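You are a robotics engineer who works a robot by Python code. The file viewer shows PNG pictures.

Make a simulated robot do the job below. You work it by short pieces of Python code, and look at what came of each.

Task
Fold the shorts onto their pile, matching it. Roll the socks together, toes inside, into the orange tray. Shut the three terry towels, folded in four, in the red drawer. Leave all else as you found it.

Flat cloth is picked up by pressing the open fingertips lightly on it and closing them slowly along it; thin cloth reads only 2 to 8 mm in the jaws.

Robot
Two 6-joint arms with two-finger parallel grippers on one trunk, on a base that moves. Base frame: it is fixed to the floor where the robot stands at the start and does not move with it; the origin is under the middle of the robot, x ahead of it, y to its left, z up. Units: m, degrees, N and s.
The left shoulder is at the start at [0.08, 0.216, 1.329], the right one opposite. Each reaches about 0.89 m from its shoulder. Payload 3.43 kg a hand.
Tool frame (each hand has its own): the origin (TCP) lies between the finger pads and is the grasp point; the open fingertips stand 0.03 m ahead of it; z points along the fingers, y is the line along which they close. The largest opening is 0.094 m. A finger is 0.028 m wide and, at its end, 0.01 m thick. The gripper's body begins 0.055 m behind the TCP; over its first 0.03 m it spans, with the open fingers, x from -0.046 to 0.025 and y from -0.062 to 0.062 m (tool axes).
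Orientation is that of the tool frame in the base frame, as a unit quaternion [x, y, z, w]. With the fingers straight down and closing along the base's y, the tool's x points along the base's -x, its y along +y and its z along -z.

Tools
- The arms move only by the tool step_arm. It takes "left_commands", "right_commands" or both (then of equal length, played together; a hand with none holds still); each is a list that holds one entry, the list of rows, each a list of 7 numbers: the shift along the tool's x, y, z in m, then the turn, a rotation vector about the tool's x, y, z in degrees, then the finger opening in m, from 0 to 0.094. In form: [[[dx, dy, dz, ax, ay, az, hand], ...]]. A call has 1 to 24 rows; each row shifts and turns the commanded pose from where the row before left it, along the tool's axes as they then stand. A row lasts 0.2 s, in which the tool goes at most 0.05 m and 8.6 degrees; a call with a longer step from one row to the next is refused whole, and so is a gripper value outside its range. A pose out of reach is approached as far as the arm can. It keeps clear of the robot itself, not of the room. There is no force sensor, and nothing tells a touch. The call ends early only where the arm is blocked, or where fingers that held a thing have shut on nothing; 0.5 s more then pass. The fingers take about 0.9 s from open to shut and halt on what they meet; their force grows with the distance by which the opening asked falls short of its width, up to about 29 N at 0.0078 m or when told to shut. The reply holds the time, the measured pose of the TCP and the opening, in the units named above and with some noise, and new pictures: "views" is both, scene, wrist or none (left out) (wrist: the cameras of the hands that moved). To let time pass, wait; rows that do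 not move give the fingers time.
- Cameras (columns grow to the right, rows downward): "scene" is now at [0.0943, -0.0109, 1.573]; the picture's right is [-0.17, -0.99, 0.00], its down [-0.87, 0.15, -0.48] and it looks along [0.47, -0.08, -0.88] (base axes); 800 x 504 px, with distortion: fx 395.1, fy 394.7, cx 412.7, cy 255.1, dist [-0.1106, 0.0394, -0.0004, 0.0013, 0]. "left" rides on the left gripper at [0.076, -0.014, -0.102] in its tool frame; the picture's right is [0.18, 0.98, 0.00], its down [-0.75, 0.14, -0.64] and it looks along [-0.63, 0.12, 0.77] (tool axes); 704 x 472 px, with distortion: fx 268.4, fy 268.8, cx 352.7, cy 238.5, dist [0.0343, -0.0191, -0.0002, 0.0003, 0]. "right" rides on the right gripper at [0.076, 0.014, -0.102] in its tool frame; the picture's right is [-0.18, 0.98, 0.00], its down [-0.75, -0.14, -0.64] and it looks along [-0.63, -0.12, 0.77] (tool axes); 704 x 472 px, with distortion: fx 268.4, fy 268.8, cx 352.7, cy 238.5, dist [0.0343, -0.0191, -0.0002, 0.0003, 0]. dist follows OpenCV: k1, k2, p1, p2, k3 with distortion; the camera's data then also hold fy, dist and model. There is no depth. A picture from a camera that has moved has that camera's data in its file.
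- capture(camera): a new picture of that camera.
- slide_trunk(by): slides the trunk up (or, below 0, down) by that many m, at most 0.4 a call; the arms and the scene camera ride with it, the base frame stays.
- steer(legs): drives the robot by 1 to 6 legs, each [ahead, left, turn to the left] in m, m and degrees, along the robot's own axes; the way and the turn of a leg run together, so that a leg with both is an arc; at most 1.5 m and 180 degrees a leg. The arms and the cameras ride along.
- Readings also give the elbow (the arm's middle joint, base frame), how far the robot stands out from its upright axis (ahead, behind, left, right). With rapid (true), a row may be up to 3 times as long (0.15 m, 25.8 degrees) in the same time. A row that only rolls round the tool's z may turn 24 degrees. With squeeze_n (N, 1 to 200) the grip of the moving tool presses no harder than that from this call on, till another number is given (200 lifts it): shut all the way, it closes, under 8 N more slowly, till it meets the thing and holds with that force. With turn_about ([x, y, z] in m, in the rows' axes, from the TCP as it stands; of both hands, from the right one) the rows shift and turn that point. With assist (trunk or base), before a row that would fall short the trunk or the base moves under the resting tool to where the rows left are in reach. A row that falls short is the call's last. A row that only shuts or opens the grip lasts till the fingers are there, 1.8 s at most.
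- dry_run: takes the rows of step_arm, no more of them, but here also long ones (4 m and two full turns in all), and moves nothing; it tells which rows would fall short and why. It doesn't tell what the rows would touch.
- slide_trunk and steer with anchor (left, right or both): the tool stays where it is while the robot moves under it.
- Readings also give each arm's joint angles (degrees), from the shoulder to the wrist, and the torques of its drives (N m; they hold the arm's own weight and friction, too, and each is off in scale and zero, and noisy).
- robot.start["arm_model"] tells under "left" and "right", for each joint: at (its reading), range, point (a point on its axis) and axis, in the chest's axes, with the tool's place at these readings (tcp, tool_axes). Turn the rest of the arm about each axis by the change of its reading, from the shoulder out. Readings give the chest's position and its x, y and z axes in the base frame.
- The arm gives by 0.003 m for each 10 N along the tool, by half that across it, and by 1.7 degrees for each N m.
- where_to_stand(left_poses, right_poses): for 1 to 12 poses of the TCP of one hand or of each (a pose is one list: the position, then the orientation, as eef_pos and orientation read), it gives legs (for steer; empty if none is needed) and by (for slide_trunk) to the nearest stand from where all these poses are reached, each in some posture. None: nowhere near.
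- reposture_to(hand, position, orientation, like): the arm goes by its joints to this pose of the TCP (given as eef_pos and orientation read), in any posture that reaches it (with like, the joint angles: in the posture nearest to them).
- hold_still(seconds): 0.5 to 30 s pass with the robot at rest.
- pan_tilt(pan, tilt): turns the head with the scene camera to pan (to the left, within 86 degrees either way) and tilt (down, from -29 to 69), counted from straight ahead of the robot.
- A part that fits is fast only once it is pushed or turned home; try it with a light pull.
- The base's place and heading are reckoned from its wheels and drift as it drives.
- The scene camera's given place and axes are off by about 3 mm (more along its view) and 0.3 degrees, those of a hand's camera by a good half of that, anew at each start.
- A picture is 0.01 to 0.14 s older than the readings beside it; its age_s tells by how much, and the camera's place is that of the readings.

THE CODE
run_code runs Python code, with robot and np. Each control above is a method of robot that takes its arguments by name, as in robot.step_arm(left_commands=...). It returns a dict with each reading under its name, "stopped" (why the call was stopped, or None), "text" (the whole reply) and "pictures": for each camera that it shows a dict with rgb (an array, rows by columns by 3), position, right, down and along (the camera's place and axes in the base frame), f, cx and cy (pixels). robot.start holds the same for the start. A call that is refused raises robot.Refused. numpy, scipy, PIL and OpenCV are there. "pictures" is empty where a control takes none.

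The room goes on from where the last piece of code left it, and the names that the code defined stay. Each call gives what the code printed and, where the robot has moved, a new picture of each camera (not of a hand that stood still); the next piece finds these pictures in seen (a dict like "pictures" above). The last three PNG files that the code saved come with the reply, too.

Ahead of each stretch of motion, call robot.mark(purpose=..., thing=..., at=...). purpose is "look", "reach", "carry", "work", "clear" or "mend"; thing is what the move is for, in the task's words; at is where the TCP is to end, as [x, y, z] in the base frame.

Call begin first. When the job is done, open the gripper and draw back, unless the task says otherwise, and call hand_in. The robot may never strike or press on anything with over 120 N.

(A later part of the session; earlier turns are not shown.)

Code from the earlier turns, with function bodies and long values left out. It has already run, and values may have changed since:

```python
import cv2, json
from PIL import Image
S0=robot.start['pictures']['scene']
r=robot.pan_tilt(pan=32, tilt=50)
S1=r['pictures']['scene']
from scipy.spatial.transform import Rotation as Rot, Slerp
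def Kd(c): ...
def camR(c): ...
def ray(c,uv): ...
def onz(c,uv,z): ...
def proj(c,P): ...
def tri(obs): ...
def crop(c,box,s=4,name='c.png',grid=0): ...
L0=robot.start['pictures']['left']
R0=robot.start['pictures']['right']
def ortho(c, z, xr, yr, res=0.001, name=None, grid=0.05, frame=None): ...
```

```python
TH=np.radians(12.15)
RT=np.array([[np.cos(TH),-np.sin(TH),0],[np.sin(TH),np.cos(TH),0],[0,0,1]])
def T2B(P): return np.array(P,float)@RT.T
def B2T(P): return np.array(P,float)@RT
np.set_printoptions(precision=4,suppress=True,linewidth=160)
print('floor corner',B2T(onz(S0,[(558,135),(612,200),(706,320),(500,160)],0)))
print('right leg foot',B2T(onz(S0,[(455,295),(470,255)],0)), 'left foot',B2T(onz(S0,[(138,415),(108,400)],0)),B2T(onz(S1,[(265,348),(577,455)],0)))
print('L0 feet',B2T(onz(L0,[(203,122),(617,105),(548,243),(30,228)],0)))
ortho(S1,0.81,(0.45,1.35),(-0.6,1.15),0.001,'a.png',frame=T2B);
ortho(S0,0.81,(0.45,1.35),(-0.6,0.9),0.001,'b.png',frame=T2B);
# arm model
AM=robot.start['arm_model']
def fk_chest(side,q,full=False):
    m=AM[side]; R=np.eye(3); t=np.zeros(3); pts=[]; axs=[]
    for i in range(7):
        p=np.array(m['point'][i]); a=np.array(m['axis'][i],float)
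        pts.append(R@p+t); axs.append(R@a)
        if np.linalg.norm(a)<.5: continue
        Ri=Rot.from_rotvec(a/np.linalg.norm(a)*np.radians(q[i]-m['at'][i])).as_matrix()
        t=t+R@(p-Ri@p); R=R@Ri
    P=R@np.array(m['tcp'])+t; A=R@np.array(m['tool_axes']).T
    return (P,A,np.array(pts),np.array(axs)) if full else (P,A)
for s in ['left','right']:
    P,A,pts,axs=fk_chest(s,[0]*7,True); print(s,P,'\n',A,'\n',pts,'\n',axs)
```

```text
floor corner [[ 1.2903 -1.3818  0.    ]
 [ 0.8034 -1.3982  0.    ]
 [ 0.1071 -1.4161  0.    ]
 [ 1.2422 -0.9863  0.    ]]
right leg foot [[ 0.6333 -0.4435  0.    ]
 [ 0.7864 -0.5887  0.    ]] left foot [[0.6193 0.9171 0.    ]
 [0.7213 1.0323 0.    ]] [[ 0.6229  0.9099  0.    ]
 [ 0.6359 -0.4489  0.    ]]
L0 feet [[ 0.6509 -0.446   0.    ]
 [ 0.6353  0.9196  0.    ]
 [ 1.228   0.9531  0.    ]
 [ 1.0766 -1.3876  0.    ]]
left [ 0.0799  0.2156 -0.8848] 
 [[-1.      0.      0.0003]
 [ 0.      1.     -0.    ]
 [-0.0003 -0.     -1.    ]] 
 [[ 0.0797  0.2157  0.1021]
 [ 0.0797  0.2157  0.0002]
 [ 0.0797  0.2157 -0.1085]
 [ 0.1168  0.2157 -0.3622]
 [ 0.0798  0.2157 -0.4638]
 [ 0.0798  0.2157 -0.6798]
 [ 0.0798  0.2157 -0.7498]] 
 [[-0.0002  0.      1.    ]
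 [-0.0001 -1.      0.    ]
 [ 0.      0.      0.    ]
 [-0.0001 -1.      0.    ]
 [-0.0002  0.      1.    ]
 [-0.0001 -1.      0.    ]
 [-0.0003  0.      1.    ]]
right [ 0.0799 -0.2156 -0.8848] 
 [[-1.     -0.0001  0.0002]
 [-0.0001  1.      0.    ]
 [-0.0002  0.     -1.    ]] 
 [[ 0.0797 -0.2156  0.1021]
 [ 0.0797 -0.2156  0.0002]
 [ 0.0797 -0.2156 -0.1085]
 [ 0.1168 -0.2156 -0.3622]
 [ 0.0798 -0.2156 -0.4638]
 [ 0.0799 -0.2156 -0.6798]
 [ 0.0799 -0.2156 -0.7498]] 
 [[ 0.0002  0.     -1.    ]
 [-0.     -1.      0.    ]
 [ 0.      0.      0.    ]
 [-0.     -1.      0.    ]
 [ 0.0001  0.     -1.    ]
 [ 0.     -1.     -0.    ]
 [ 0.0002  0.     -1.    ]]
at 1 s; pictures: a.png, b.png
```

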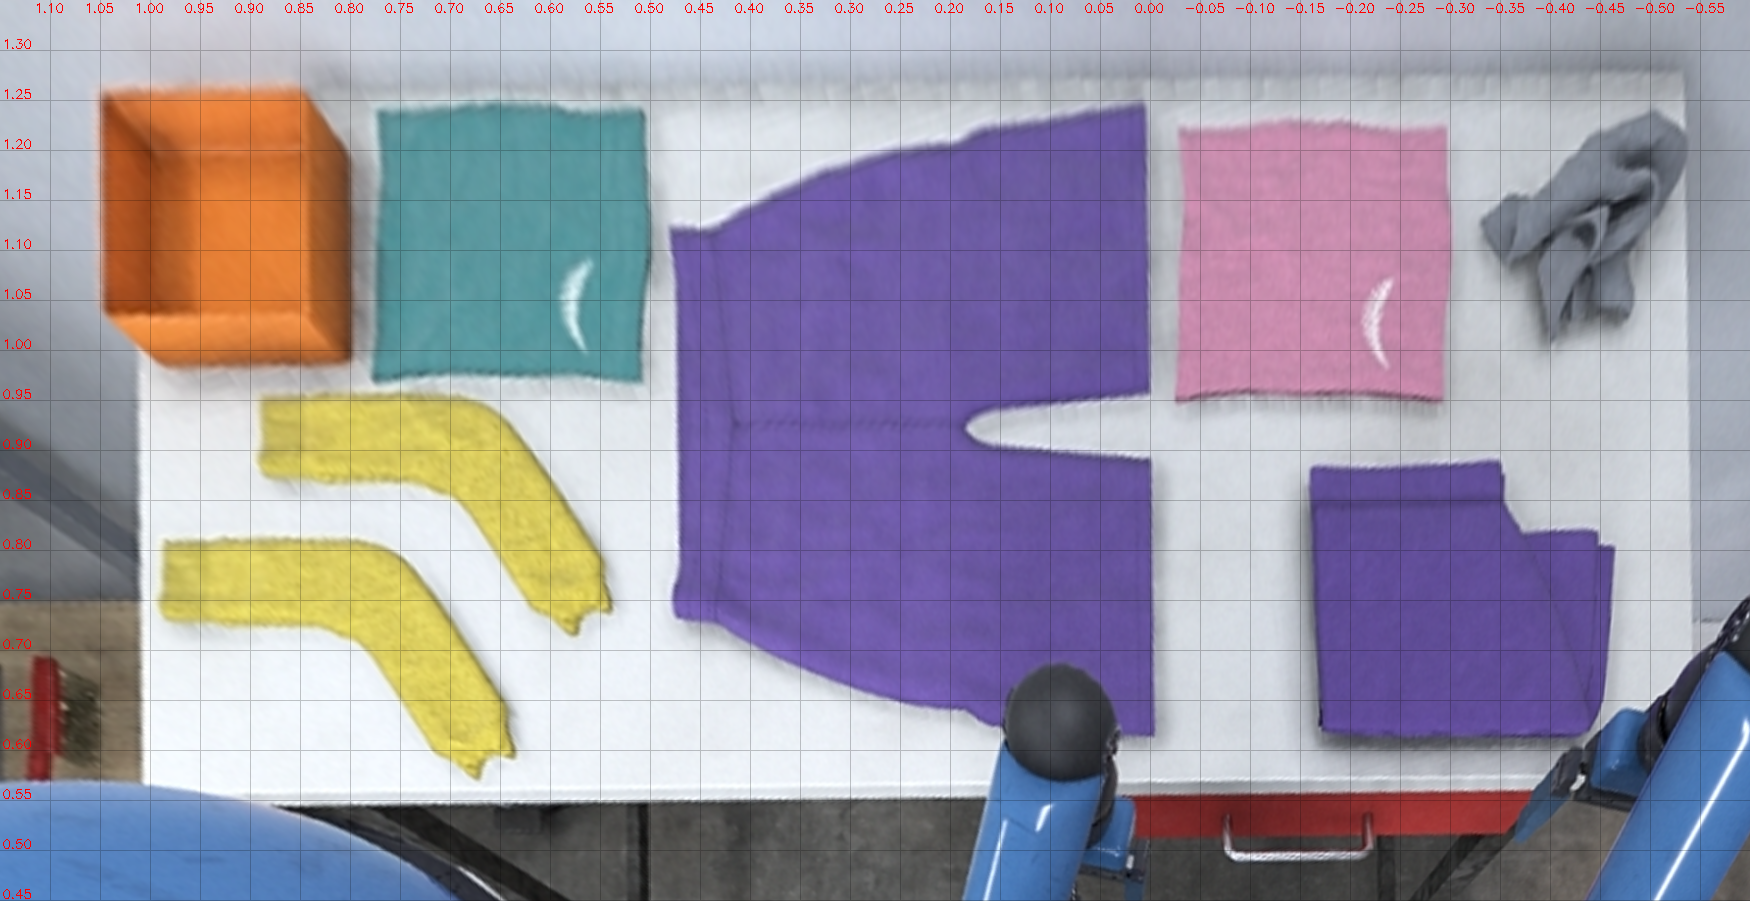

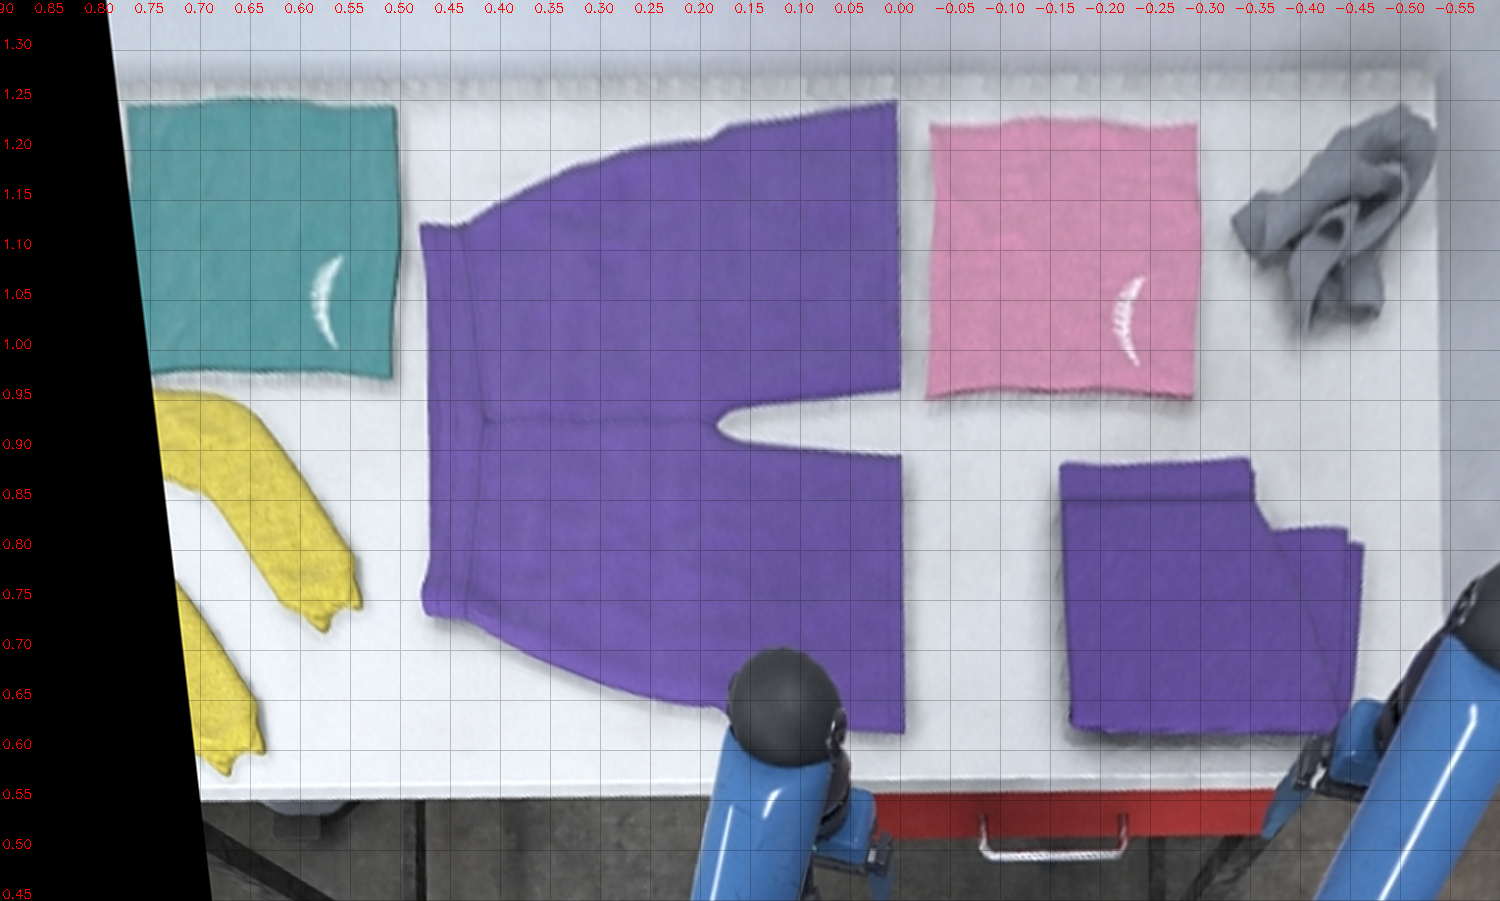

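```python
import time
TH=np.radians(12.7)
RT=Rot.from_euler('z',TH).as_matrix(); T0=np.zeros(3)
def T2B(P): return np.array(P,float)@RT.T+T0
def B2T(P): return (np.array(P,float)-T0)@RT
last=r
def unit(v): v=np.array(v,float); return v/np.linalg.norm(v)
def Rzy(z,y):
    z=unit(z); y=np.array(y,float); y=unit(y-z*(y@z)); return np.c_[np.cross(y,z),y,z]
def ori(yaw=0,fwd=0,side=0):
    """table-frame orientation: fingers down, turned by yaw; fwd tilts fingers toward -tool x; side tilts fingers toward +tool y"""
    R0_=np.diag([-1.,1,-1])
    return Rot.from_euler('z',yaw,degrees=True).as_matrix()@R0_@Rot.from_euler('y',-fwd,degrees=True).as_matrix()@Rot.from_euler('x',-side,degrees=True).as_matrix()
def meas(h,rr=None):
    rr=rr or last
    return B2T(rr[h+'_eef_pos']), RT.T@Rot.from_quat(rr[h+'_orientation']).as_matrix(), rr[h+'_opening']
CMD={h:meas(h) for h in ['left','right']}
def torows(start,poses):
    p,R,_=start; rows=[]
    for (p2,R2,o) in poses:
        rows.append([*(R.T@(np.array(p2)-p)),*Rot.from_matrix(R.T@R2).as_rotvec(degrees=True),float(np.clip(o,0,0.094))]); p,R=np.array(p2),R2
    return [[float(x) for x in r_] for r_ in rows]
def ik(h,p,R,q0,base=None,cz=None):
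    """p,R in table frame; base=(u,v,yaw deg) of the chest in the table frame"""
    if base is None:
        cp=B2T(last['chest position']); cR=RT.T@np.array(last['chest axes']).T
        if cz is not None: cp[2]=cz
    else:
        cp=np.array([base[0],base[1],cz]); cR=Rot.from_euler('z',base[2],degrees=True).as_matrix()
    pc=cR.T@(np.array(p)-cp); Rc=cR.T@R
    sols=[]
    sh=np.array([0.0797,0.2157 if h=='left' else -0.2156,0.0002])
    w=pc-0.205*Rc[:,2]-sh
    a=np.hypot(0.0371,0.3624); b=np.hypot(0.037,0.3176); al=np.arctan2(0.0371,0.3624); be=np.arctan2(-0.037,0.3176)
    D=np.linalg.norm(w)
    if D>a+b: return None
    for back in (0,1):
        yaw=np.arctan2(w[1],w[0])+np.pi*back; yaw=(yaw+np.pi)%(2*np.pi)-np.pi; rr=np.hypot(w[0],w[1])*(1-2*back)
        g=np.arccos(np.clip((D*D-a*a-b*b)/(2*a*b),-1,1))
        j4=g+al-be
        j2=np.arctan2(rr,-w[2])-np.arctan2(b*np.sin(g),a+b*np.cos(g))-al
        Rf=Rot.from_euler('z',yaw).as_matrix()@Rot.from_euler('y',-(j2+j4)).as_matrix()
        M=Rf.T@Rc@np.diag([-1.,1,-1])
        e=Rot.from_matrix(M).as_euler('ZYZ')
        sg=1 if h=='left' else -1
        for (e0,e1,e2) in [e,(e[0]+np.pi,-e[1],e[2]+np.pi)]:
            wr=lambda x:(x+np.pi)%(2*np.pi)-np.pi
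            q=np.degrees([sg*yaw,j2,0,j4,sg*wr(e0),-e1,sg*wr(e2)])
            rg=np.array(AM[h]['range']); m=np.minimum(q-rg[:,0],rg[:,1]-q); m[2]=99
            el=cp+cR@(sh+Rot.from_euler('z',yaw).as_matrix()@np.array([a*np.sin(j2+al),0,-a*np.cos(j2+al)]))
            sols.append((np.abs(q-np.array(q0)).sum()+(1000 if m.min()<0 else 0)*0,q,m.min(),el,D))
    sols.sort(key=lambda s:s[0]); return sols[0][1:]
import warnings; warnings.filterwarnings('ignore')
for h in ['left','right']:
    p,R,_=meas(h); print(ik(h,p,R,last[h+'_joint angles']), last[h+'_joint angles'])
def dry(h,poses,start=None):
    rr=robot.dry_run(**{h+'_commands':[torows(start or CMD[h],poses)]}); return rr
# probe the body front with the right hand pointing left/back (nothing moves)
for z in [0.80]:
    Rb=RT.T@Rzy([0,0.7,-0.7],[1,0,0]) 
    ps=[(B2T([x,-0.03,z]),RT.T@ori(0,-20),0.094) for x in np.arange(0.40,0.05,-0.02)]
    rr=dry('right',ps); print(rr['text'])
```

```text
(array([  -9.2603,    2.1755,    0.    ,  111.0261,    0.0181, -113.3034,    9.2674]), np.float64(1.6966068728734314), array([0.1726, 0.1738, 0.9685]), np.float64(0.44762680559572454)) [-9.3, 2.2, 0.0, 111.1, 0.0, -113.4, 9.3]
(array([   8.748 ,   23.6761,    0.    ,   87.849 ,    0.0019, -111.5138,   -8.7473]), np.float64(3.4861525529007764), array([ 0.1978, -0.2936,  1.0122]), np.float64(0.5420644006365773)) [8.7, 23.7, 0.0, 87.9, 0.0, -111.6, -8.7]
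right hand would fall short: row 1, 2, 3, 4, 5, 6, 7, 8, 9, 10, 11, 12, 13, 14, 15, 16, 17, 18 (row 1: joint 5 at its end (1 is at the shoulder); short by 0.228 m and 14.0 degrees; no clear posture reaches the last pose from here; it does with the base -0.1 m ahead and 0.0 to the left; with assist the robot looks for a place from which the rows are in reach)
at 1 s; pictures: scene
```

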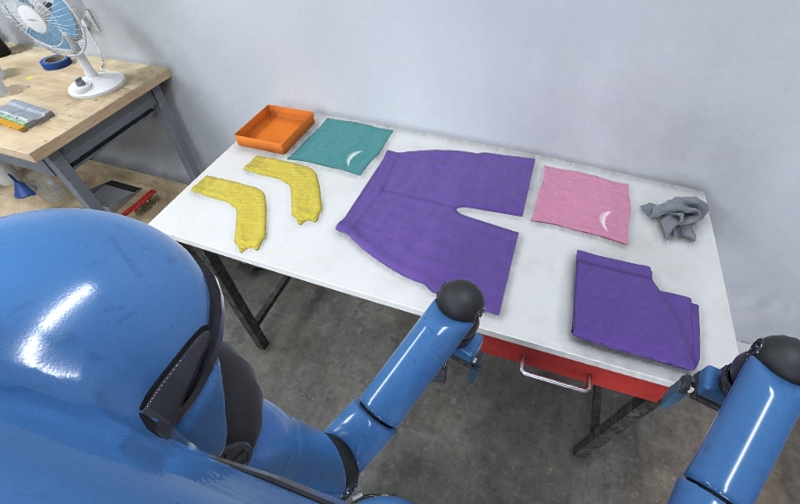

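```python
for z in [0.70,0.60,0.52]:
    ps=[(B2T([0.45,-0.2,z+0.03]),RT.T@ori(0,0),0.094)]+[(B2T([x,-0.02,z]),RT.T@ori(0,0),0.094) for x in np.arange(0.36,0.10,-0.015)]
    rr=dry('right',ps); print(z,rr['text'])
print(np.arange(0.36,0.10,-0.015))
```

```text
0.7 right hand would fall short: row 13, 14, 15, 16, 17, 18, 19 (row 13: the arm would meet the robot's body; short by 0.004 m and 0.0 degrees; no clear posture reaches the last pose from here; it does with the base -0.1 m ahead and 0.0 to the left; with assist the robot looks for a place from which the rows are in reach)
0.6 right hand would fall short: row 13, 14, 15, 16, 17, 18, 19 (row 13: the arm would meet the robot's body; short by 0.004 m and 0.0 degrees; no clear posture reaches the last pose from here; it does with the base -0.1 m ahead and 0.0 to the left; with assist the robot looks for a place from which the rows are in reach)
0.52 right hand would fall short: row 2, 3, 13, 14, 15, 16, 17, 18, 19 (row 2: the arm is stretched; short by 0.054 m and 0.0 degrees; no clear posture reaches the last pose from here; it does with the base -0.1 m ahead and 0.0 to the left and the trunk moved by -0.15; with assist the robot looks for a place from which the rows are in reach)
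[0.36  0.345 0.33  0.315 0.3   0.285 0.27  0.255 0.24  0.225 0.21  0.195 0.18  0.165 0.15  0.135 0.12  0.105]
at 1 s; pictures: scene
```

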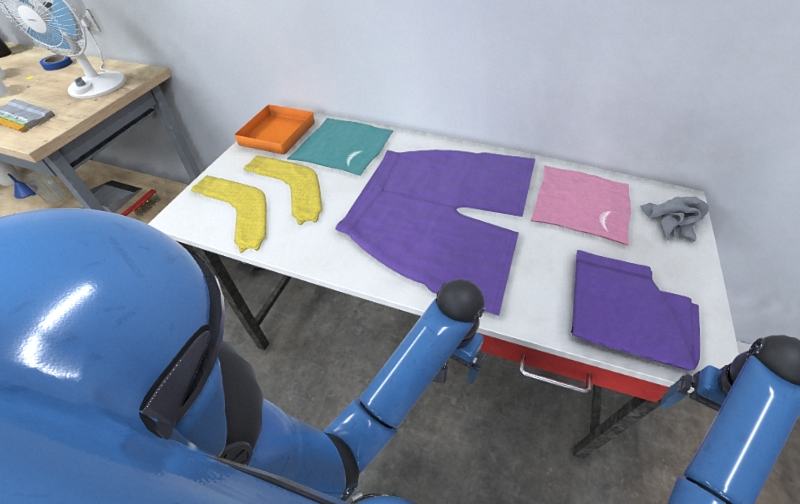

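```python
crop(L0,(130,130,580,330),3,'a.png',20)
def totool(c,h,rr,uv,yplane):
    p=np.array(rr[h+'_eef_pos']); R=Rot.from_quat(rr[h+'_orientation']).as_matrix()
    o=(np.array(c['position'])-p)@R; v=ray(c,uv)@R
    t=(yplane-o[1])/v[:,1]; return o+v*t[:,None]
print(totool(L0,'left',robot.start,[(447,188.5),(428,227),(436,252)],0.047))
print(totool(L0,'left',robot.start,[(263,156),(264,204),(255,226)],-0.047))
q0=[0,40,0,60,0,-70,0]
for cz in [1.2,1.25,1.3,1.35,1.42,1.5]:
    print('trunk',cz)
    for nm,h,p,R in [('Rfar35','right',(1.2,0.035,0.84),ori(0,35)),('Rfar42','right',(1.2,0.035,0.84),ori(0,42)),('Lfar','left',(1.09,0.445,0.84),ori(0,20)),('Rapex','right',(0.93,0.035,1.08),ori(0,45)),('Rnear','right',(0.65,0.035,0.85),ori(0,0)),('Lnear','left',(0.755,0.445,0.85),ori(0,0))]:
        s=ik(h,p,R,q0,(0.39,0.24,0),cz); print('  ',nm,None if s is None else (s[0].round(0),round(s[1],0),s[2].round(2),round(s[3],3)))
```

```text
[[ 0.0168  0.047   0.0223]
 [-0.0096  0.047   0.0234]
 [-0.0103  0.047   0.0027]]
[[ 0.0161 -0.047   0.0244]
 [-0.0111 -0.047   0.0234]
 [-0.0125 -0.047   0.0055]]
trunk 1.2
   Rfar35 (array([ -1.,  48.,   0.,  53.,  -1., -66.,   1.]), np.float64(49.0), array([0.76, 0.03, 0.98]), np.float64(0.642))
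   Rfar42 (array([ -1.,  43.,   0.,  59.,  -1., -60.,   1.]), np.float64(55.0), array([0.74, 0.03, 0.96]), np.float64(0.629))
   Lfar (array([ -1.,  37.,   0.,  78.,  -0., -95.,   1.]), np.float64(20.0), array([0.72, 0.45, 0.93]), np.float64(0.575))
   Rapex (array([  -2.,   33.,    0.,  138.,   -2., -126.,    0.]), np.float64(-11.0), array([0.7 , 0.03, 0.92]), np.float64(0.316))
   Rnear (array([  -3.,  -15.,    0.,  154.,   -0., -139.,    3.]), np.float64(-24.0), array([0.41, 0.02, 0.84]), np.float64(0.232))
   Lnear (array([  -2.,    2.,    0.,  137.,    0., -139.,    2.]), np.float64(-24.0), array([0.52, 0.45, 0.84]), np.float64(0.32))
trunk 1.25
   Rfar35 (array([ -1.,  48.,   0.,  44.,  -1., -57.,   1.]), np.float64(42.0), array([0.76, 0.03, 1.04]), np.float64(0.659))
   Rfar42 (array([ -1.,  43.,   0.,  51.,  -1., -51.,   1.]), np.float64(49.0), array([0.74, 0.03, 1.01]), np.float64(0.647))
   Lfar (array([ -1.,  35.,   0.,  73.,  -0., -87.,   1.]), np.float64(28.0), array([0.71, 0.45, 0.97]), np.float64(0.592))
   Rapex (array([  -2.,   24.,    0.,  138.,   -2., -117.,    1.]), np.float64(-2.0), array([0.65, 0.03, 0.93]), np.float64(0.317))
   Rnear (array([  -3.,  -22.,    0.,  147.,   -0., -126.,    3.]), np.float64(-11.0), array([0.37, 0.02, 0.9 ]), np.float64(0.266))
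   Lnear (array([  -2.,   -4.,    0.,  132.,    0., -129.,    2.]), np.float64(-14.0), array([0.48, 0.46, 0.89]), np.float64(0.346))
trunk 1.3
   Rfar35 (array([ -1.,  52.,   0.,  27.,  -1., -44.,   1.]), np.float64(25.0), array([0.78, 0.03, 1.11]), np.float64(0.679))
   Rfar42 (array([ -1.,  45.,   0.,  37.,  -1., -40.,   2.]), np.float64(35.0), array([0.75, 0.03, 1.07]), np.float64(0.668))
   Lfar (array([ -1.,  33.,   0.,  66.,  -0., -79.,   1.]), np.float64(36.0), array([0.7 , 0.45, 1.02]), np.float64(0.612))
   Rapex (array([  -2.,   16.,    0.,  136.,   -1., -107.,    1.]), np.float64(8.0), array([0.6 , 0.03, 0.96]), np.float64(0.324))
   Rnear (array([  -3.,  -26.,    0.,  140.,   -0., -114.,    3.]), np.float64(1.0), array([0.35, 0.02, 0.96]), np.float64(0.305))
   Lnear (array([  -2.,   -8.,    0.,  126.,    0., -118.,    2.]), np.float64(-3.0), array([0.46, 0.46, 0.94]), np.float64(0.376))
trunk 1.35
   Rfar35 None
   Rfar42 None
   Lfar (array([ -1.,  34.,   0.,  56.,  -0., -70.,   1.]), np.float64(45.0), array([0.7 , 0.45, 1.07]), np.float64(0.635))
   Rapex (array([ -2.,   9.,   0., 133.,  -1., -97.,   1.]), np.float64(14.0), array([0.56, 0.03, 1.  ]), np.float64(0.339))
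   Rnear (array([  -3.,  -28.,    0.,  132.,   -0., -104.,    3.]), np.float64(11.0), array([0.33, 0.02, 1.01]), np.float64(0.346))
   Lnear (array([  -2.,  -10.,    0.,  119.,    0., -109.,    2.]), np.float64(6.0), array([0.44, 0.46, 0.99]), np.float64(0.411))
trunk 1.42
   Rfar35 None
   Rfar42 None
   Lfar (array([ -1.,  39.,   0.,  33.,  -0., -52.,   1.]), np.float64(31.0), array([0.73, 0.45, 1.16]), np.float64(0.673))
   Rapex (array([ -2.,   1.,   0., 127.,  -1., -83.,   2.]), np.float64(20.0), array([0.51, 0.03, 1.06]), np.float64(0.371))
   Rnear (array([ -3., -28.,   0., 120.,  -0., -92.,   3.]), np.float64(23.0), array([0.33, 0.02, 1.08]), np.float64(0.407))
   Lnear (array([ -2., -11.,   0., 107.,   0., -96.,   2.]), np.float64(19.0), array([0.44, 0.46, 1.06]), np.float64(0.464))
trunk 1.5
   Rfar35 None
   Rfar42 None
   Lfar None
   Rapex (array([ -2.,  -5.,   0., 117.,  -1., -68.,   2.]), np.float64(30.0), array([0.48, 0.02, 1.14]), np.float64(0.419))
   Rnear (array([ -3., -25.,   0., 104.,  -0., -78.,   3.]), np.float64(37.0), array([0.35, 0.02, 1.16]), np.float64(0.48))
   Lnear (array([ -2., -10.,   0.,  91.,   0., -82.,   2.]), np.float64(33.0), array([0.45, 0.46, 1.14]), np.float64(0.529))
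at 1 s; pictures: a.png
```

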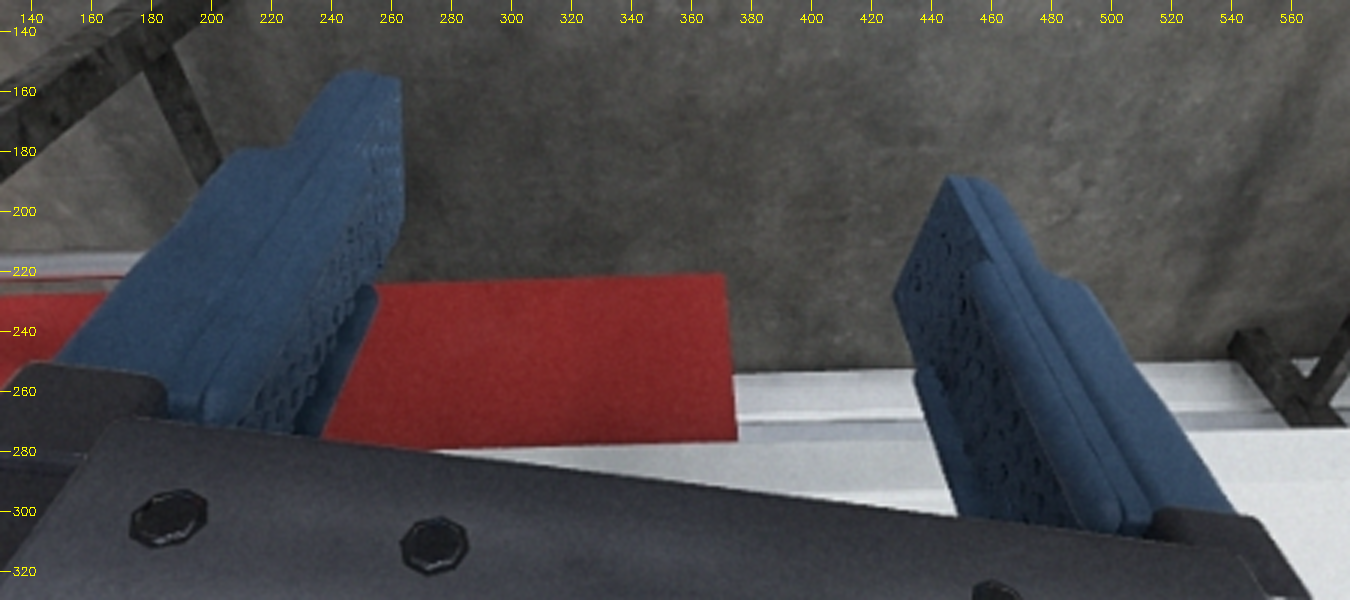

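```python
from scipy.interpolate import PchipInterpolator
from scipy.spatial.transform import RotationSpline
ZT=0.81
HANDS=['left','right']
def fill(start,keys):
    out=[];p,R,o=start
    for k in keys:
        k=list(k)+[None]*(3-len(k))
        p=p if k[0] is None else np.array(k[0],float); R=R if k[1] is None else k[1]; o=o if k[2] is None else k[2]
        out.append((p,R,o))
    return out
def sample(keys,v=0.035,w=6.5,ns=None,starts=None):
    starts=starts or CMD
    K={h:[starts[h]]+fill(starts[h],keys[h]) for h in keys}
    n=len(next(iter(K.values())))-1
    vs=np.broadcast_to(v,n)
    d=np.array([max(max(np.linalg.norm(K[h][i+1][0]-K[h][i][0])/vs[i],np.degrees(Rot.from_matrix(K[h][i][1].T@K[h][i+1][1]).magnitude())/w) for h in K) for i in range(n)])
    d=np.maximum(d,0.6) if ns is None else np.array([max(a,0.6) if b is None else b for a,b in zip(d,ns)],float)
    for sc in np.arange(1,4,0.05):
        N=int(np.ceil(d.sum()*sc-1e-6)); t=np.r_[0,np.cumsum(d)]/d.sum()*N; ts=np.arange(1,N+1); out={}; ok=True
        for h in K:
            P=PchipInterpolator(t,np.array([k[0] for k in K[h]]))(ts)
            Rs=Slerp(t,Rot.from_matrix([k[1] for k in K[h]]))(np.clip(ts,0,t[-1])).as_matrix()
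            O=np.interp(ts,t,[k[2] for k in K[h]])
            out[h]=[(P[i],Rs[i],O[i]) for i in range(N)]
            a=np.array(torows(starts[h],out[h]))
            if np.linalg.norm(a[:,:3],axis=1).max()>0.049 or np.linalg.norm(a[:,3:6],axis=1).max()>8.4: ok=False
        if ok: return out
def bodypts(h,o):
    s=1 if h=='right' else -1
    tips=[(x,y,0.03) for x in(-.014,.014) for y in(-o/2-.01,o/2+.01)]
    body=[(x,y,-0.055) for x in(-.046,.025) for y in(-.062,.062)]+[(x,y,-0.12) for x in(-.05,.03) for y in(-.05,.05)]
    cam=[(x,s*.014+y,z) for x,z in((.095,-.10),(.07,-.085),(.095,-.13)) for y in(-.025,.025)]
    return np.array(tips),np.array(body+cam)
def check(tr,base=None,cz=None,q0=None,verbose=True):
    ok=True;qq={}
    for h in tr:
        q=np.array((q0 or {}).get(h,last[h+'_joint angles'])); mm=99;jump=0;tz=9;bz=9;ez=9;um=0;Dm=0;wi=None
        for i,(p,R,o) in enumerate(tr[h]):
            s=ik(h,p,R,q,base,cz)
            if s is None: print(h,'row',i,'out of reach',p); ok=False; break
            jump=max(jump,np.abs(s[0]-q).max()); q=s[0]; Dm=max(Dm,s[3])
            if s[1]<mm: mm=s[1]; wi=(i,q.round(0))
            a,b=bodypts(h,o); a=p+a@R.T; b=p+b@R.T
            tz=min(tz,a[:,2].min()); bz=min(bz,b[:,2].min()); um=max(um,a[:,0].max(),b[:,0].max())
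            if s[2][0]>0.49: ez=min(ez,s[2][2])
        if mm<0.5 or jump>25: ok=False
        qq[h]=q
        if verbose: print(h,'n',len(tr[h]),'margin %.0f'%mm,wi,'jump %.0f D %.3f tipz %.3f bodyz %.3f elbz %.2f umax %.3f'%(jump,Dm,tz,bz,ez,um),'qend',q.round(0))
    check.q=qq
    return ok
def upd(rr):
    global last
    last=rr
    if rr.get('stopped'): print('STOPPED',rr['stopped'])
    return rr
def resync():
    for h in HANDS:
        p,R,_=meas(h); CMD[h]=(p,R,CMD[h][2])
def state():
    for h in HANDS:
        p,R,o=meas(h); print(h,p,'err',((p-CMD[h][0])*1000).round(1),'ang %.1f'%np.degrees(Rot.from_matrix(R.T@CMD[h][1]).magnitude()),'open',o,'q',last[h+'_joint angles'],'tq',last[h+'_joint torques'])
    print('t',last['t'],'chest',B2T(last['chest position']),'yaw %.2f'%(last['robot x, y, heading'][2]-np.degrees(TH)))
def play(tr,views=None,**kw):
    N=len(next(iter(tr.values()))); nc=int(np.ceil(N/24)); step=int(np.ceil(N/nc))
    for i in range(0,N,step):
        a={h+'_commands':[torows(CMD[h],tr[h][i:i+step])] for h in tr}
        if views and i+step>=N: a['views']=views
        rr=upd(robot.step_arm(**a,**kw))
        for h in tr: CMD[h]=tr[h][min(i+step,N)-1]
        bad=[h for h in tr if np.linalg.norm(meas(h)[0]-CMD[h][0])>0.012]
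        if rr.get('stopped') or bad:
            print('fell short',bad,rr['text']); resync(); raise RuntimeError('short')
    return rr
def go(left=None,right=None,v=0.035,w=6.5,ns=None,views=None,force=False,**kw):
    keys={h:k for h,k in(('left',left),('right',right)) if k is not None}
    tr=sample(keys,v,w,ns)
    if not check(tr) and not force: raise RuntimeError('plan not ok')
    return play(tr,views,**kw)
def mark(purpose,thing,p): robot.mark(purpose=purpose,thing=thing,at=[float(x) for x in T2B(p)])
def drive(u,v,yaw=0,anchor=None):
    c=B2T(last['chest position']); hd=np.radians(last['robot x, y, heading'][2])-TH
    th=np.radians(yaw)-hd; d=np.array([u-c[0],v-c[1]]); d=np.array([[np.cos(hd),np.sin(hd)],[-np.sin(hd),np.cos(hd)]])@d
    A=np.eye(2) if abs(th)<1e-4 else np.array([[np.sin(th),np.cos(th)-1],[1-np.cos(th),np.sin(th)]])/th
    a=np.linalg.solve(A,d); kw={} if anchor is None else dict(anchor=anchor)
    rr=upd(robot.steer(legs=[[float(a[0]),float(a[1]),float(np.degrees(th))]],**kw)); resync(); return rr
def trunk(z,anchor=None):
    kw={} if anchor is None else dict(anchor=anchor)
    rr=upd(robot.slide_trunk(by=float(z-last['chest position'][2]),**kw)); resync(); return rr
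def head(pan,tilt):
    return upd(robot.pan_tilt(pan=pan,tilt=tilt))['pictures']['scene']
def cap(n):
    return robot.capture(camera=n)['pictures'][n]
# ready pose, still in the start frame
mark('reach','shorts',(1.0,0.44,0.98))
go(left=[(B2T([0.50,0.22,1.0]),RT.T@ori(0,28),0.06)],right=[(B2T([0.54,-0.22,1.0]),RT.T@ori(0,35),0.06)])
rr=drive(0.385,0.24,0); state()
S2=head(0,58)
ortho(S2,ZT,(0.45,1.35),(-0.6,1.15),0.001,'a.png',frame=T2B);
```

```text
left n 6 margin 2 (0, array([  -8.,    2.,    0.,  115.,   -1., -113.,    7.])) jump 4 D 0.428 tipz 0.848 bodyz 0.932 elbz 9.00 umax 0.571 qend [   1.    7.    0.  130.    0. -109.   -1.]
right n 6 margin 4 (0, array([   8.,   21.,    0.,   96.,    1., -111.,   -7.])) jump 8 D 0.511 tipz 0.876 bodyz 0.960 elbz 9.00 umax 0.537 qend [  1.   8.   0. 126.   0. -99.  -1.]
left [0.8971 0.4678 0.9994] err [0. 0. 0.] ang 0.0 open 0.06 q [0.7, 6.9, 0.0, 130.2, 0.4, -109.1, -0.7] tq [-1.21, 8.44, -0.25, 4.71, -0.31, 0.58, -0.05]
right [0.943  0.0288 0.9998] err [0. 0. 0.] ang 0.0 open 0.06 q [0.7, 8.1, 0.0, 125.6, 0.3, -99.0, -0.3] tq [0.14, 8.7, 0.12, 7.37, 0.27, 0.8, -0.12]
t 6.6 chest [0.4007 0.242  1.3291] yaw 0.80
at 8 s; pictures: scene, right, left, a.png
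```

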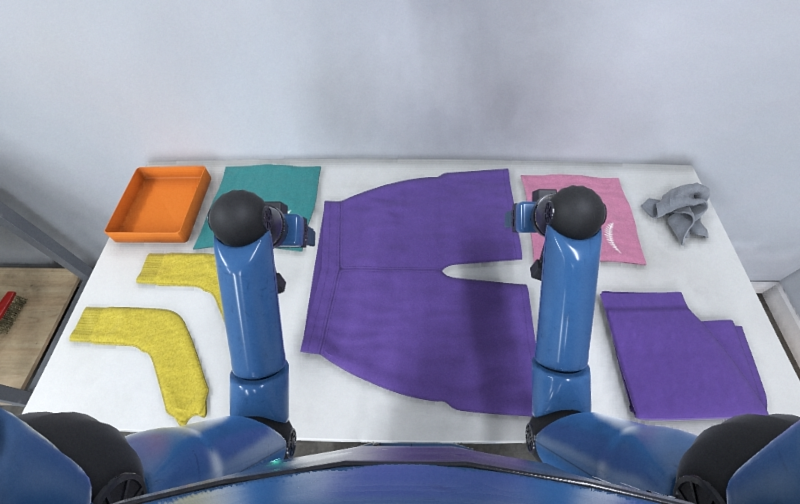

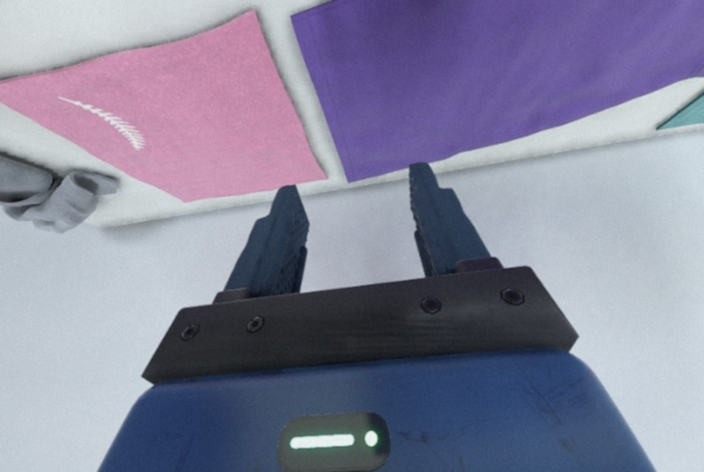

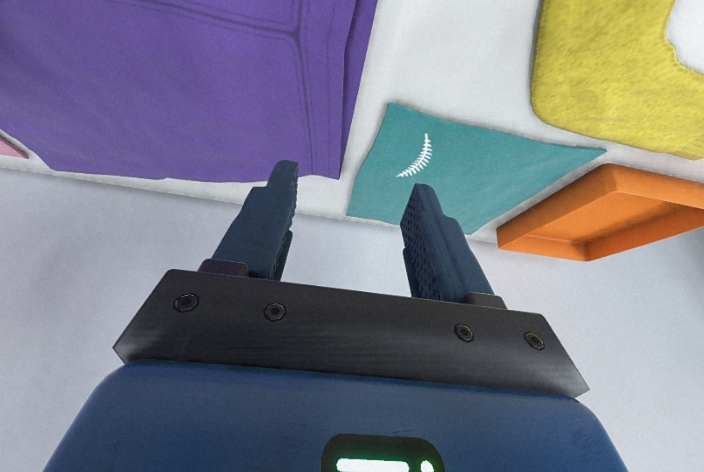

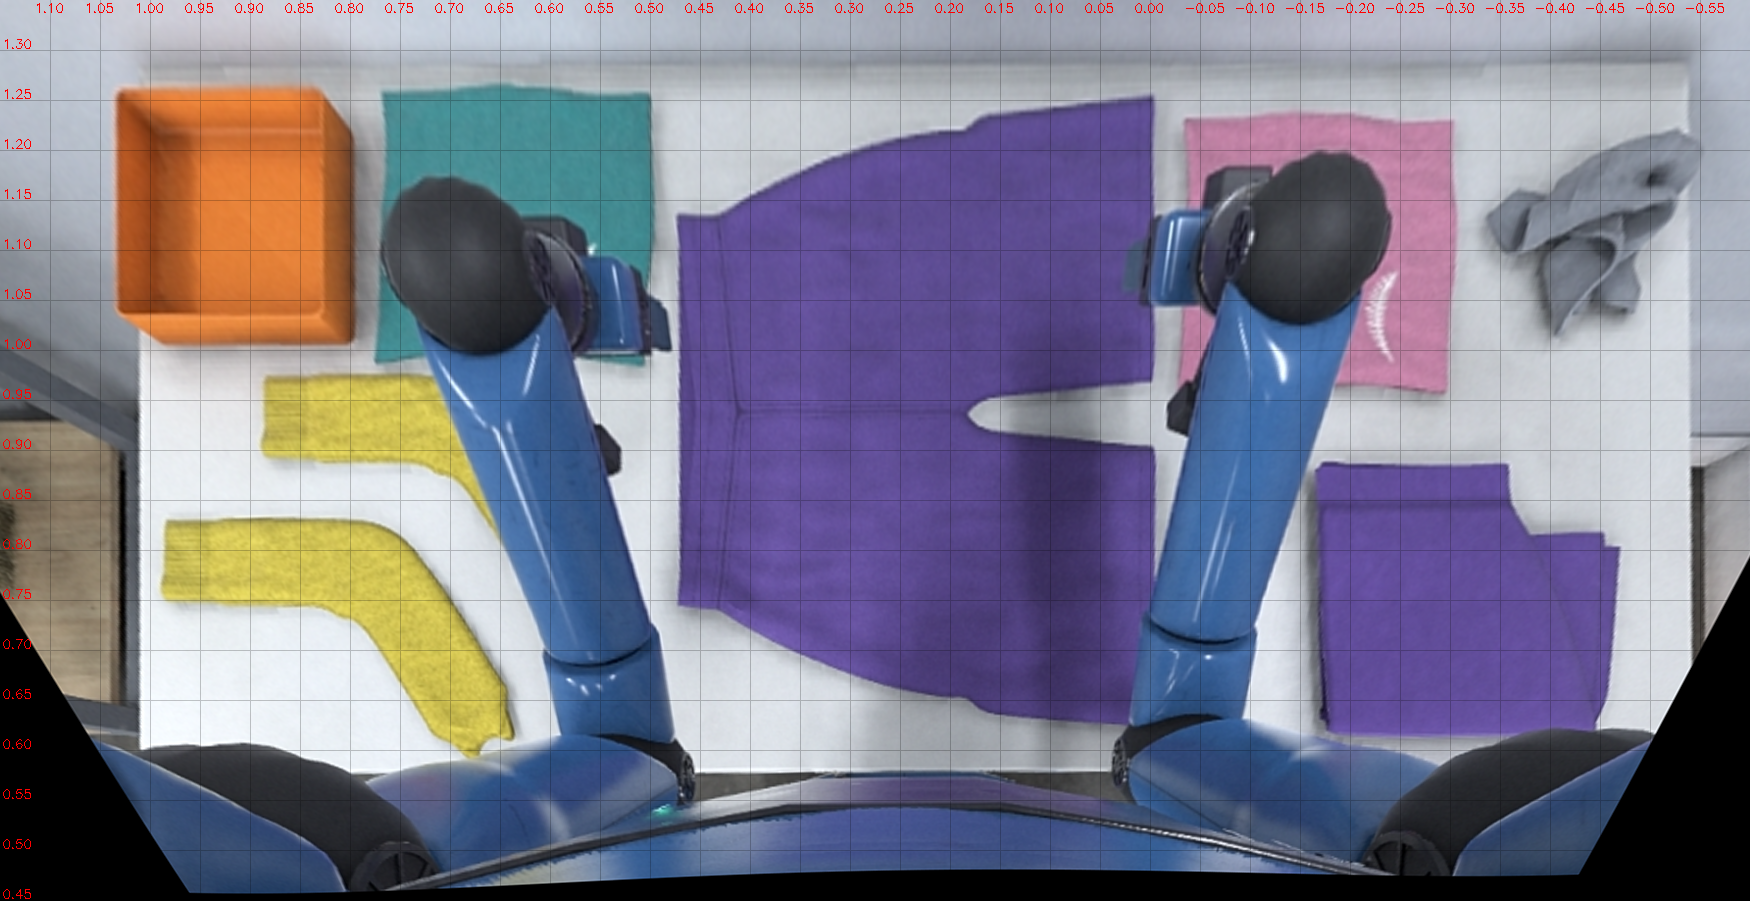

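```python
L2=seen['left'];R2=seen['right']
crop(L2,(250,0,630,260),4,'a.png',20)
crop(R2,(0,0,400,250),4,'b.png',20)
crop(S2,(190,150,660,300),4,'c.png',20)
```

```text
at 8 s; pictures: a.png, b.png, c.png
```

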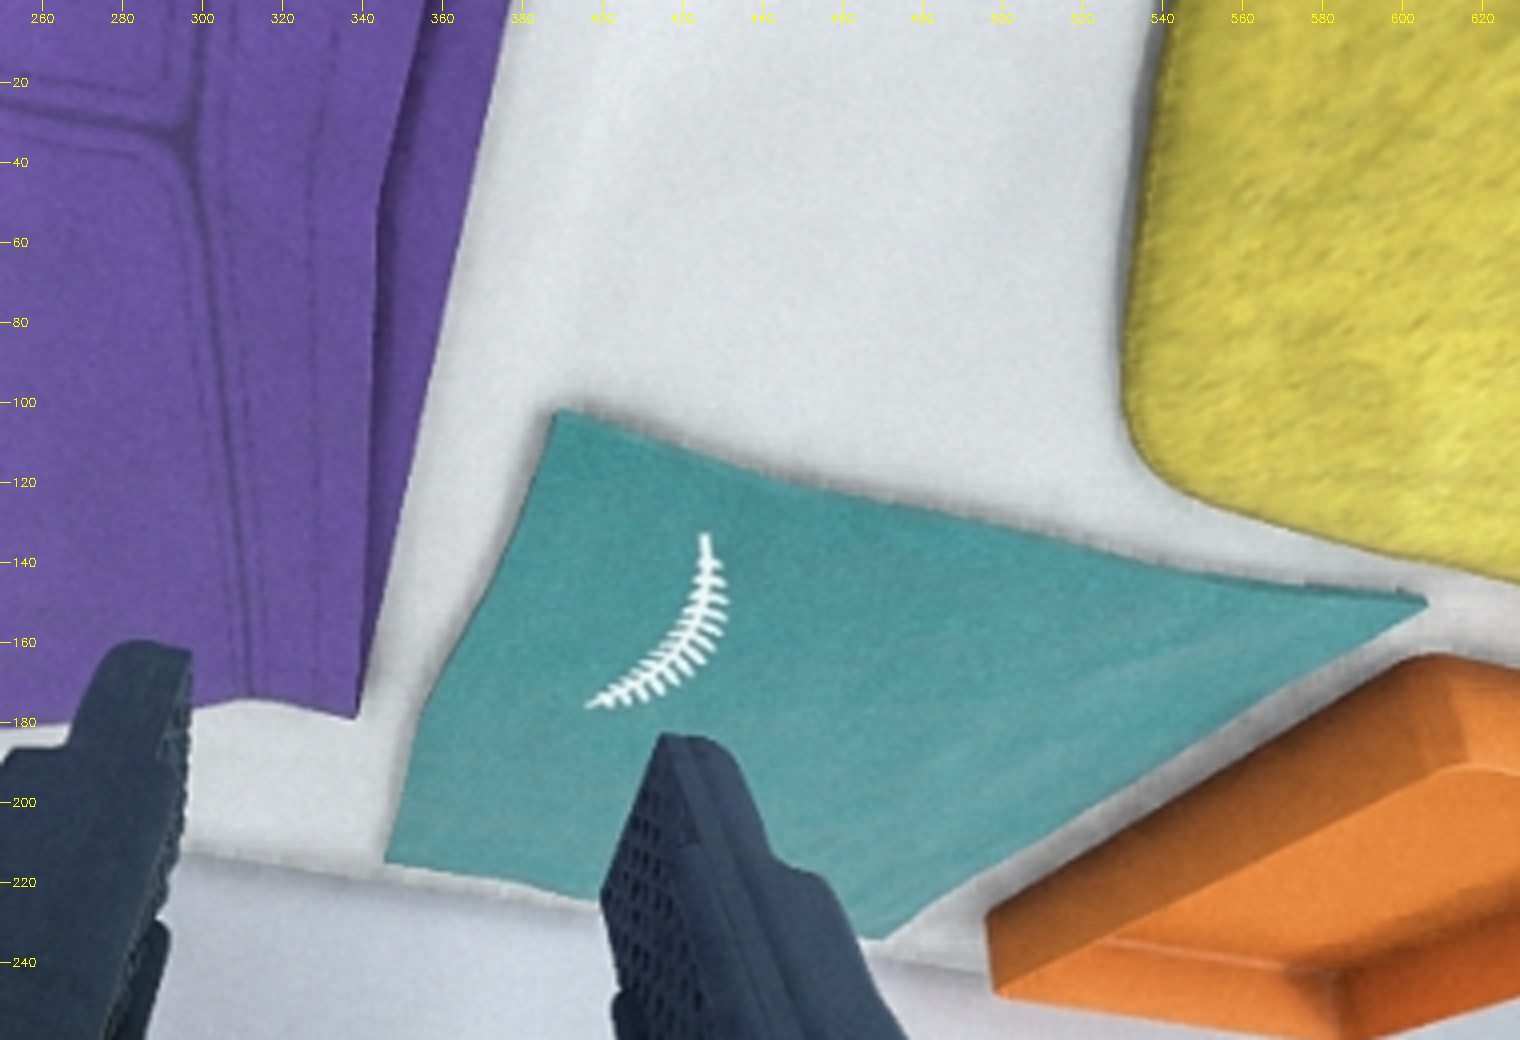

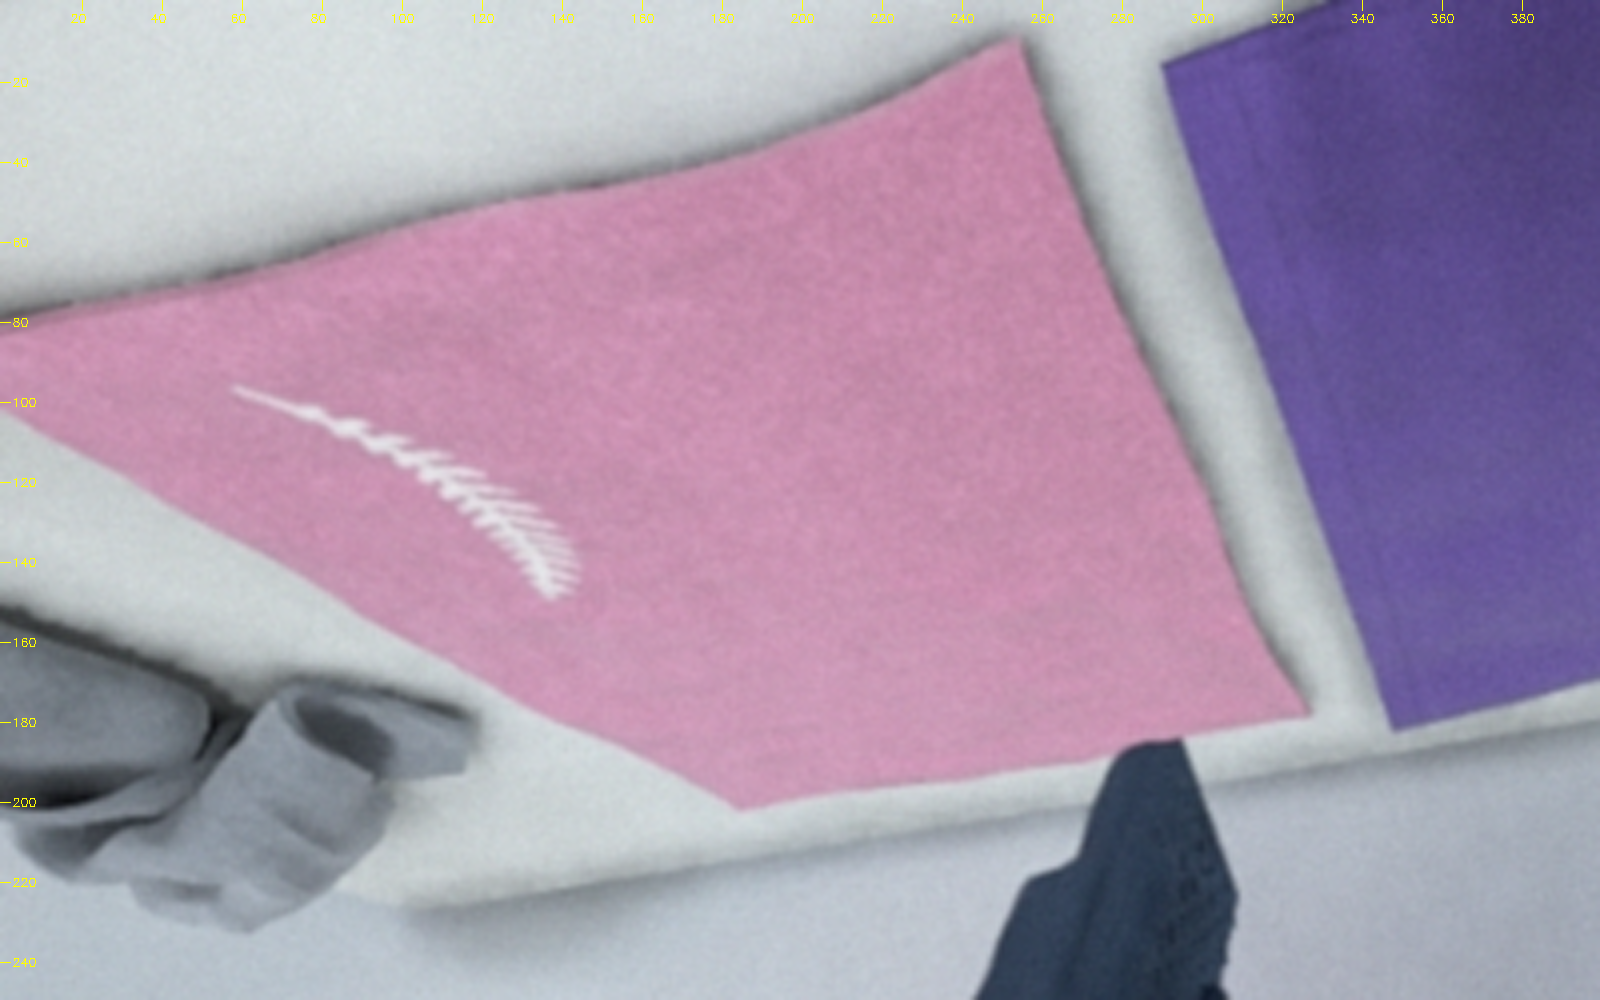

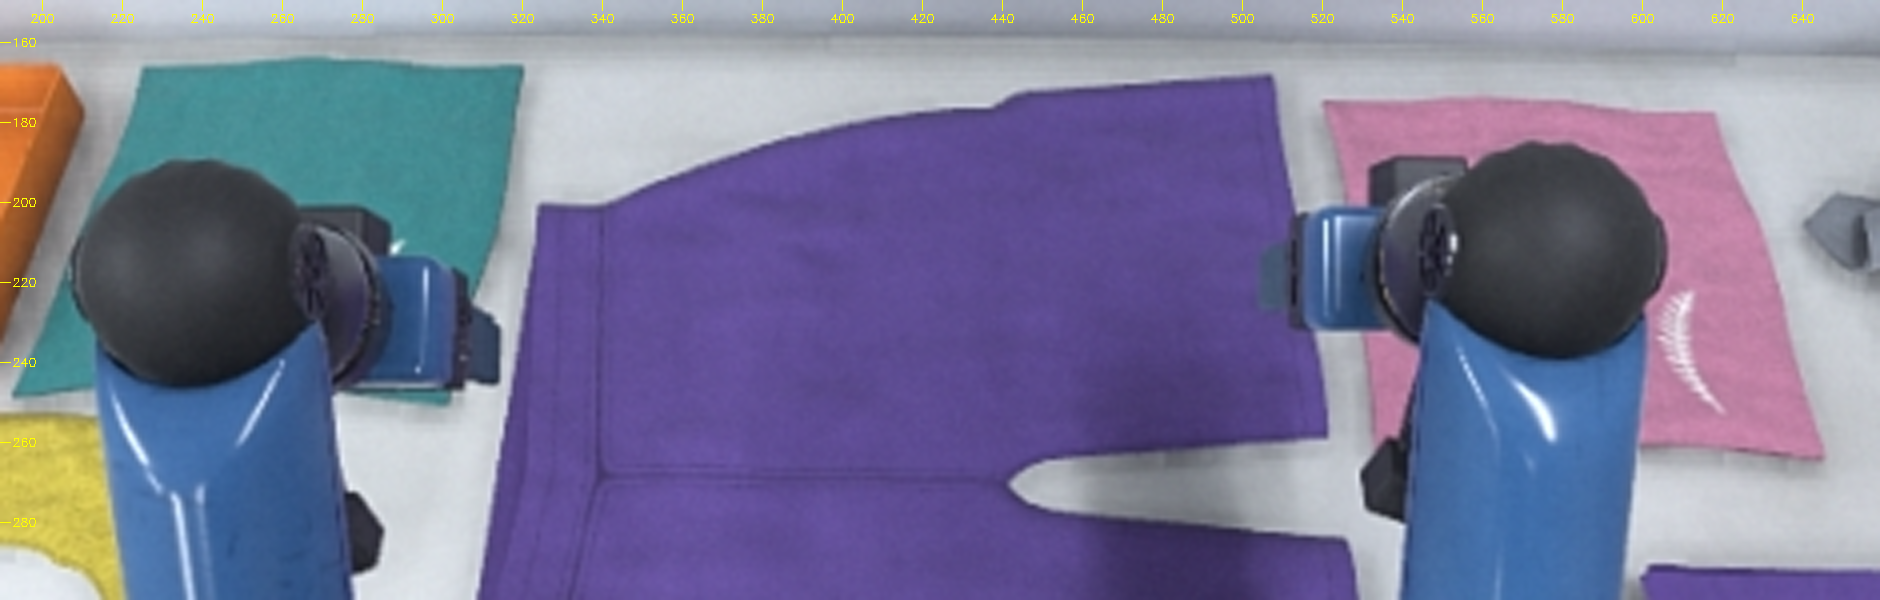

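```python
def triT(obs):
    p,e=tri(obs); return B2T(p),e
for nm,obs in [('teal NR',[(L2,(388.5,101.5)),(S2,(301.3,250.5))]),('teal NL',[(L2,(606.5,150)),(S2,(192.5,248.3))]),('teal FR',[(L2,(345.5,214.5)),(S2,(320,166))]),('teal FL',[(L2,(470,234)),(S2,(225,166.3))]),
 ('waist far',[(L2,(338,179)),(S2,(324.3,200.5))]),('seam',[(L2,(296,34)),(S2,(340,268))]),
 ('hem far',[(R2,(347.5,182)),(S2,(507.3,168))]),('hem inner',[(R2,(290,15.5)),(S2,(521.3,258.5))]),('pink FL',[(R2,(327,178)),(S2,(520.3,174.5))]),('pink FR',[(R2,(184.5,202)),(S2,(618,177.5))]),('fern',[(R2,(57.5,96.5)),(S2,(620.5,252.5))]),
 ('teal FR LR',[(L2,(345.5,214.5)),(R2,(656,128))]),('pink FL LR',[(R2,(327,178)),(L2,(28,157))])]:
    print(nm,*triT(obs))
crop(R2,(600,60,704,150),8,'a.png',10)
crop(L2,(0,110,100,200),8,'b.png',10)
```

```text
teal NR [0.9844 0.5059 0.8096] [0.0018, 0.0018]
teal NL [0.9918 0.7799 0.8041] [0.0007, 0.0007]
teal FR [1.2588 0.5011 0.8068] [0.0018, 0.0018]
teal FL [1.2668 0.7742 0.8018] [0.0009, 0.0009]
waist far [1.1313 0.4705 0.8145] [0.0015, 0.0015]
seam [0.936  0.4099 0.8147] [0.001, 0.001]
hem far [ 1.2574 -0.0053  0.809 ] [0.0024, 0.0024]
hem inner [ 0.9933 -0.0129  0.7761] [0.002, 0.002]
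pink FL [ 1.2367 -0.0382  0.8061] [0.0021, 0.0021]
pink FR [ 1.2269 -0.3005  0.8133] [0.0001, 0.0001]
fern [ 0.9878 -0.2393  0.8152] [0.0014, 0.0014]
teal FR LR [1.2644 0.5001 0.8028] [0.0002, 0.0002]
pink FL LR [ 1.2372 -0.0404  0.8051] [0.0014, 0.0014]
at 8 s; pictures: a.png, b.png
```

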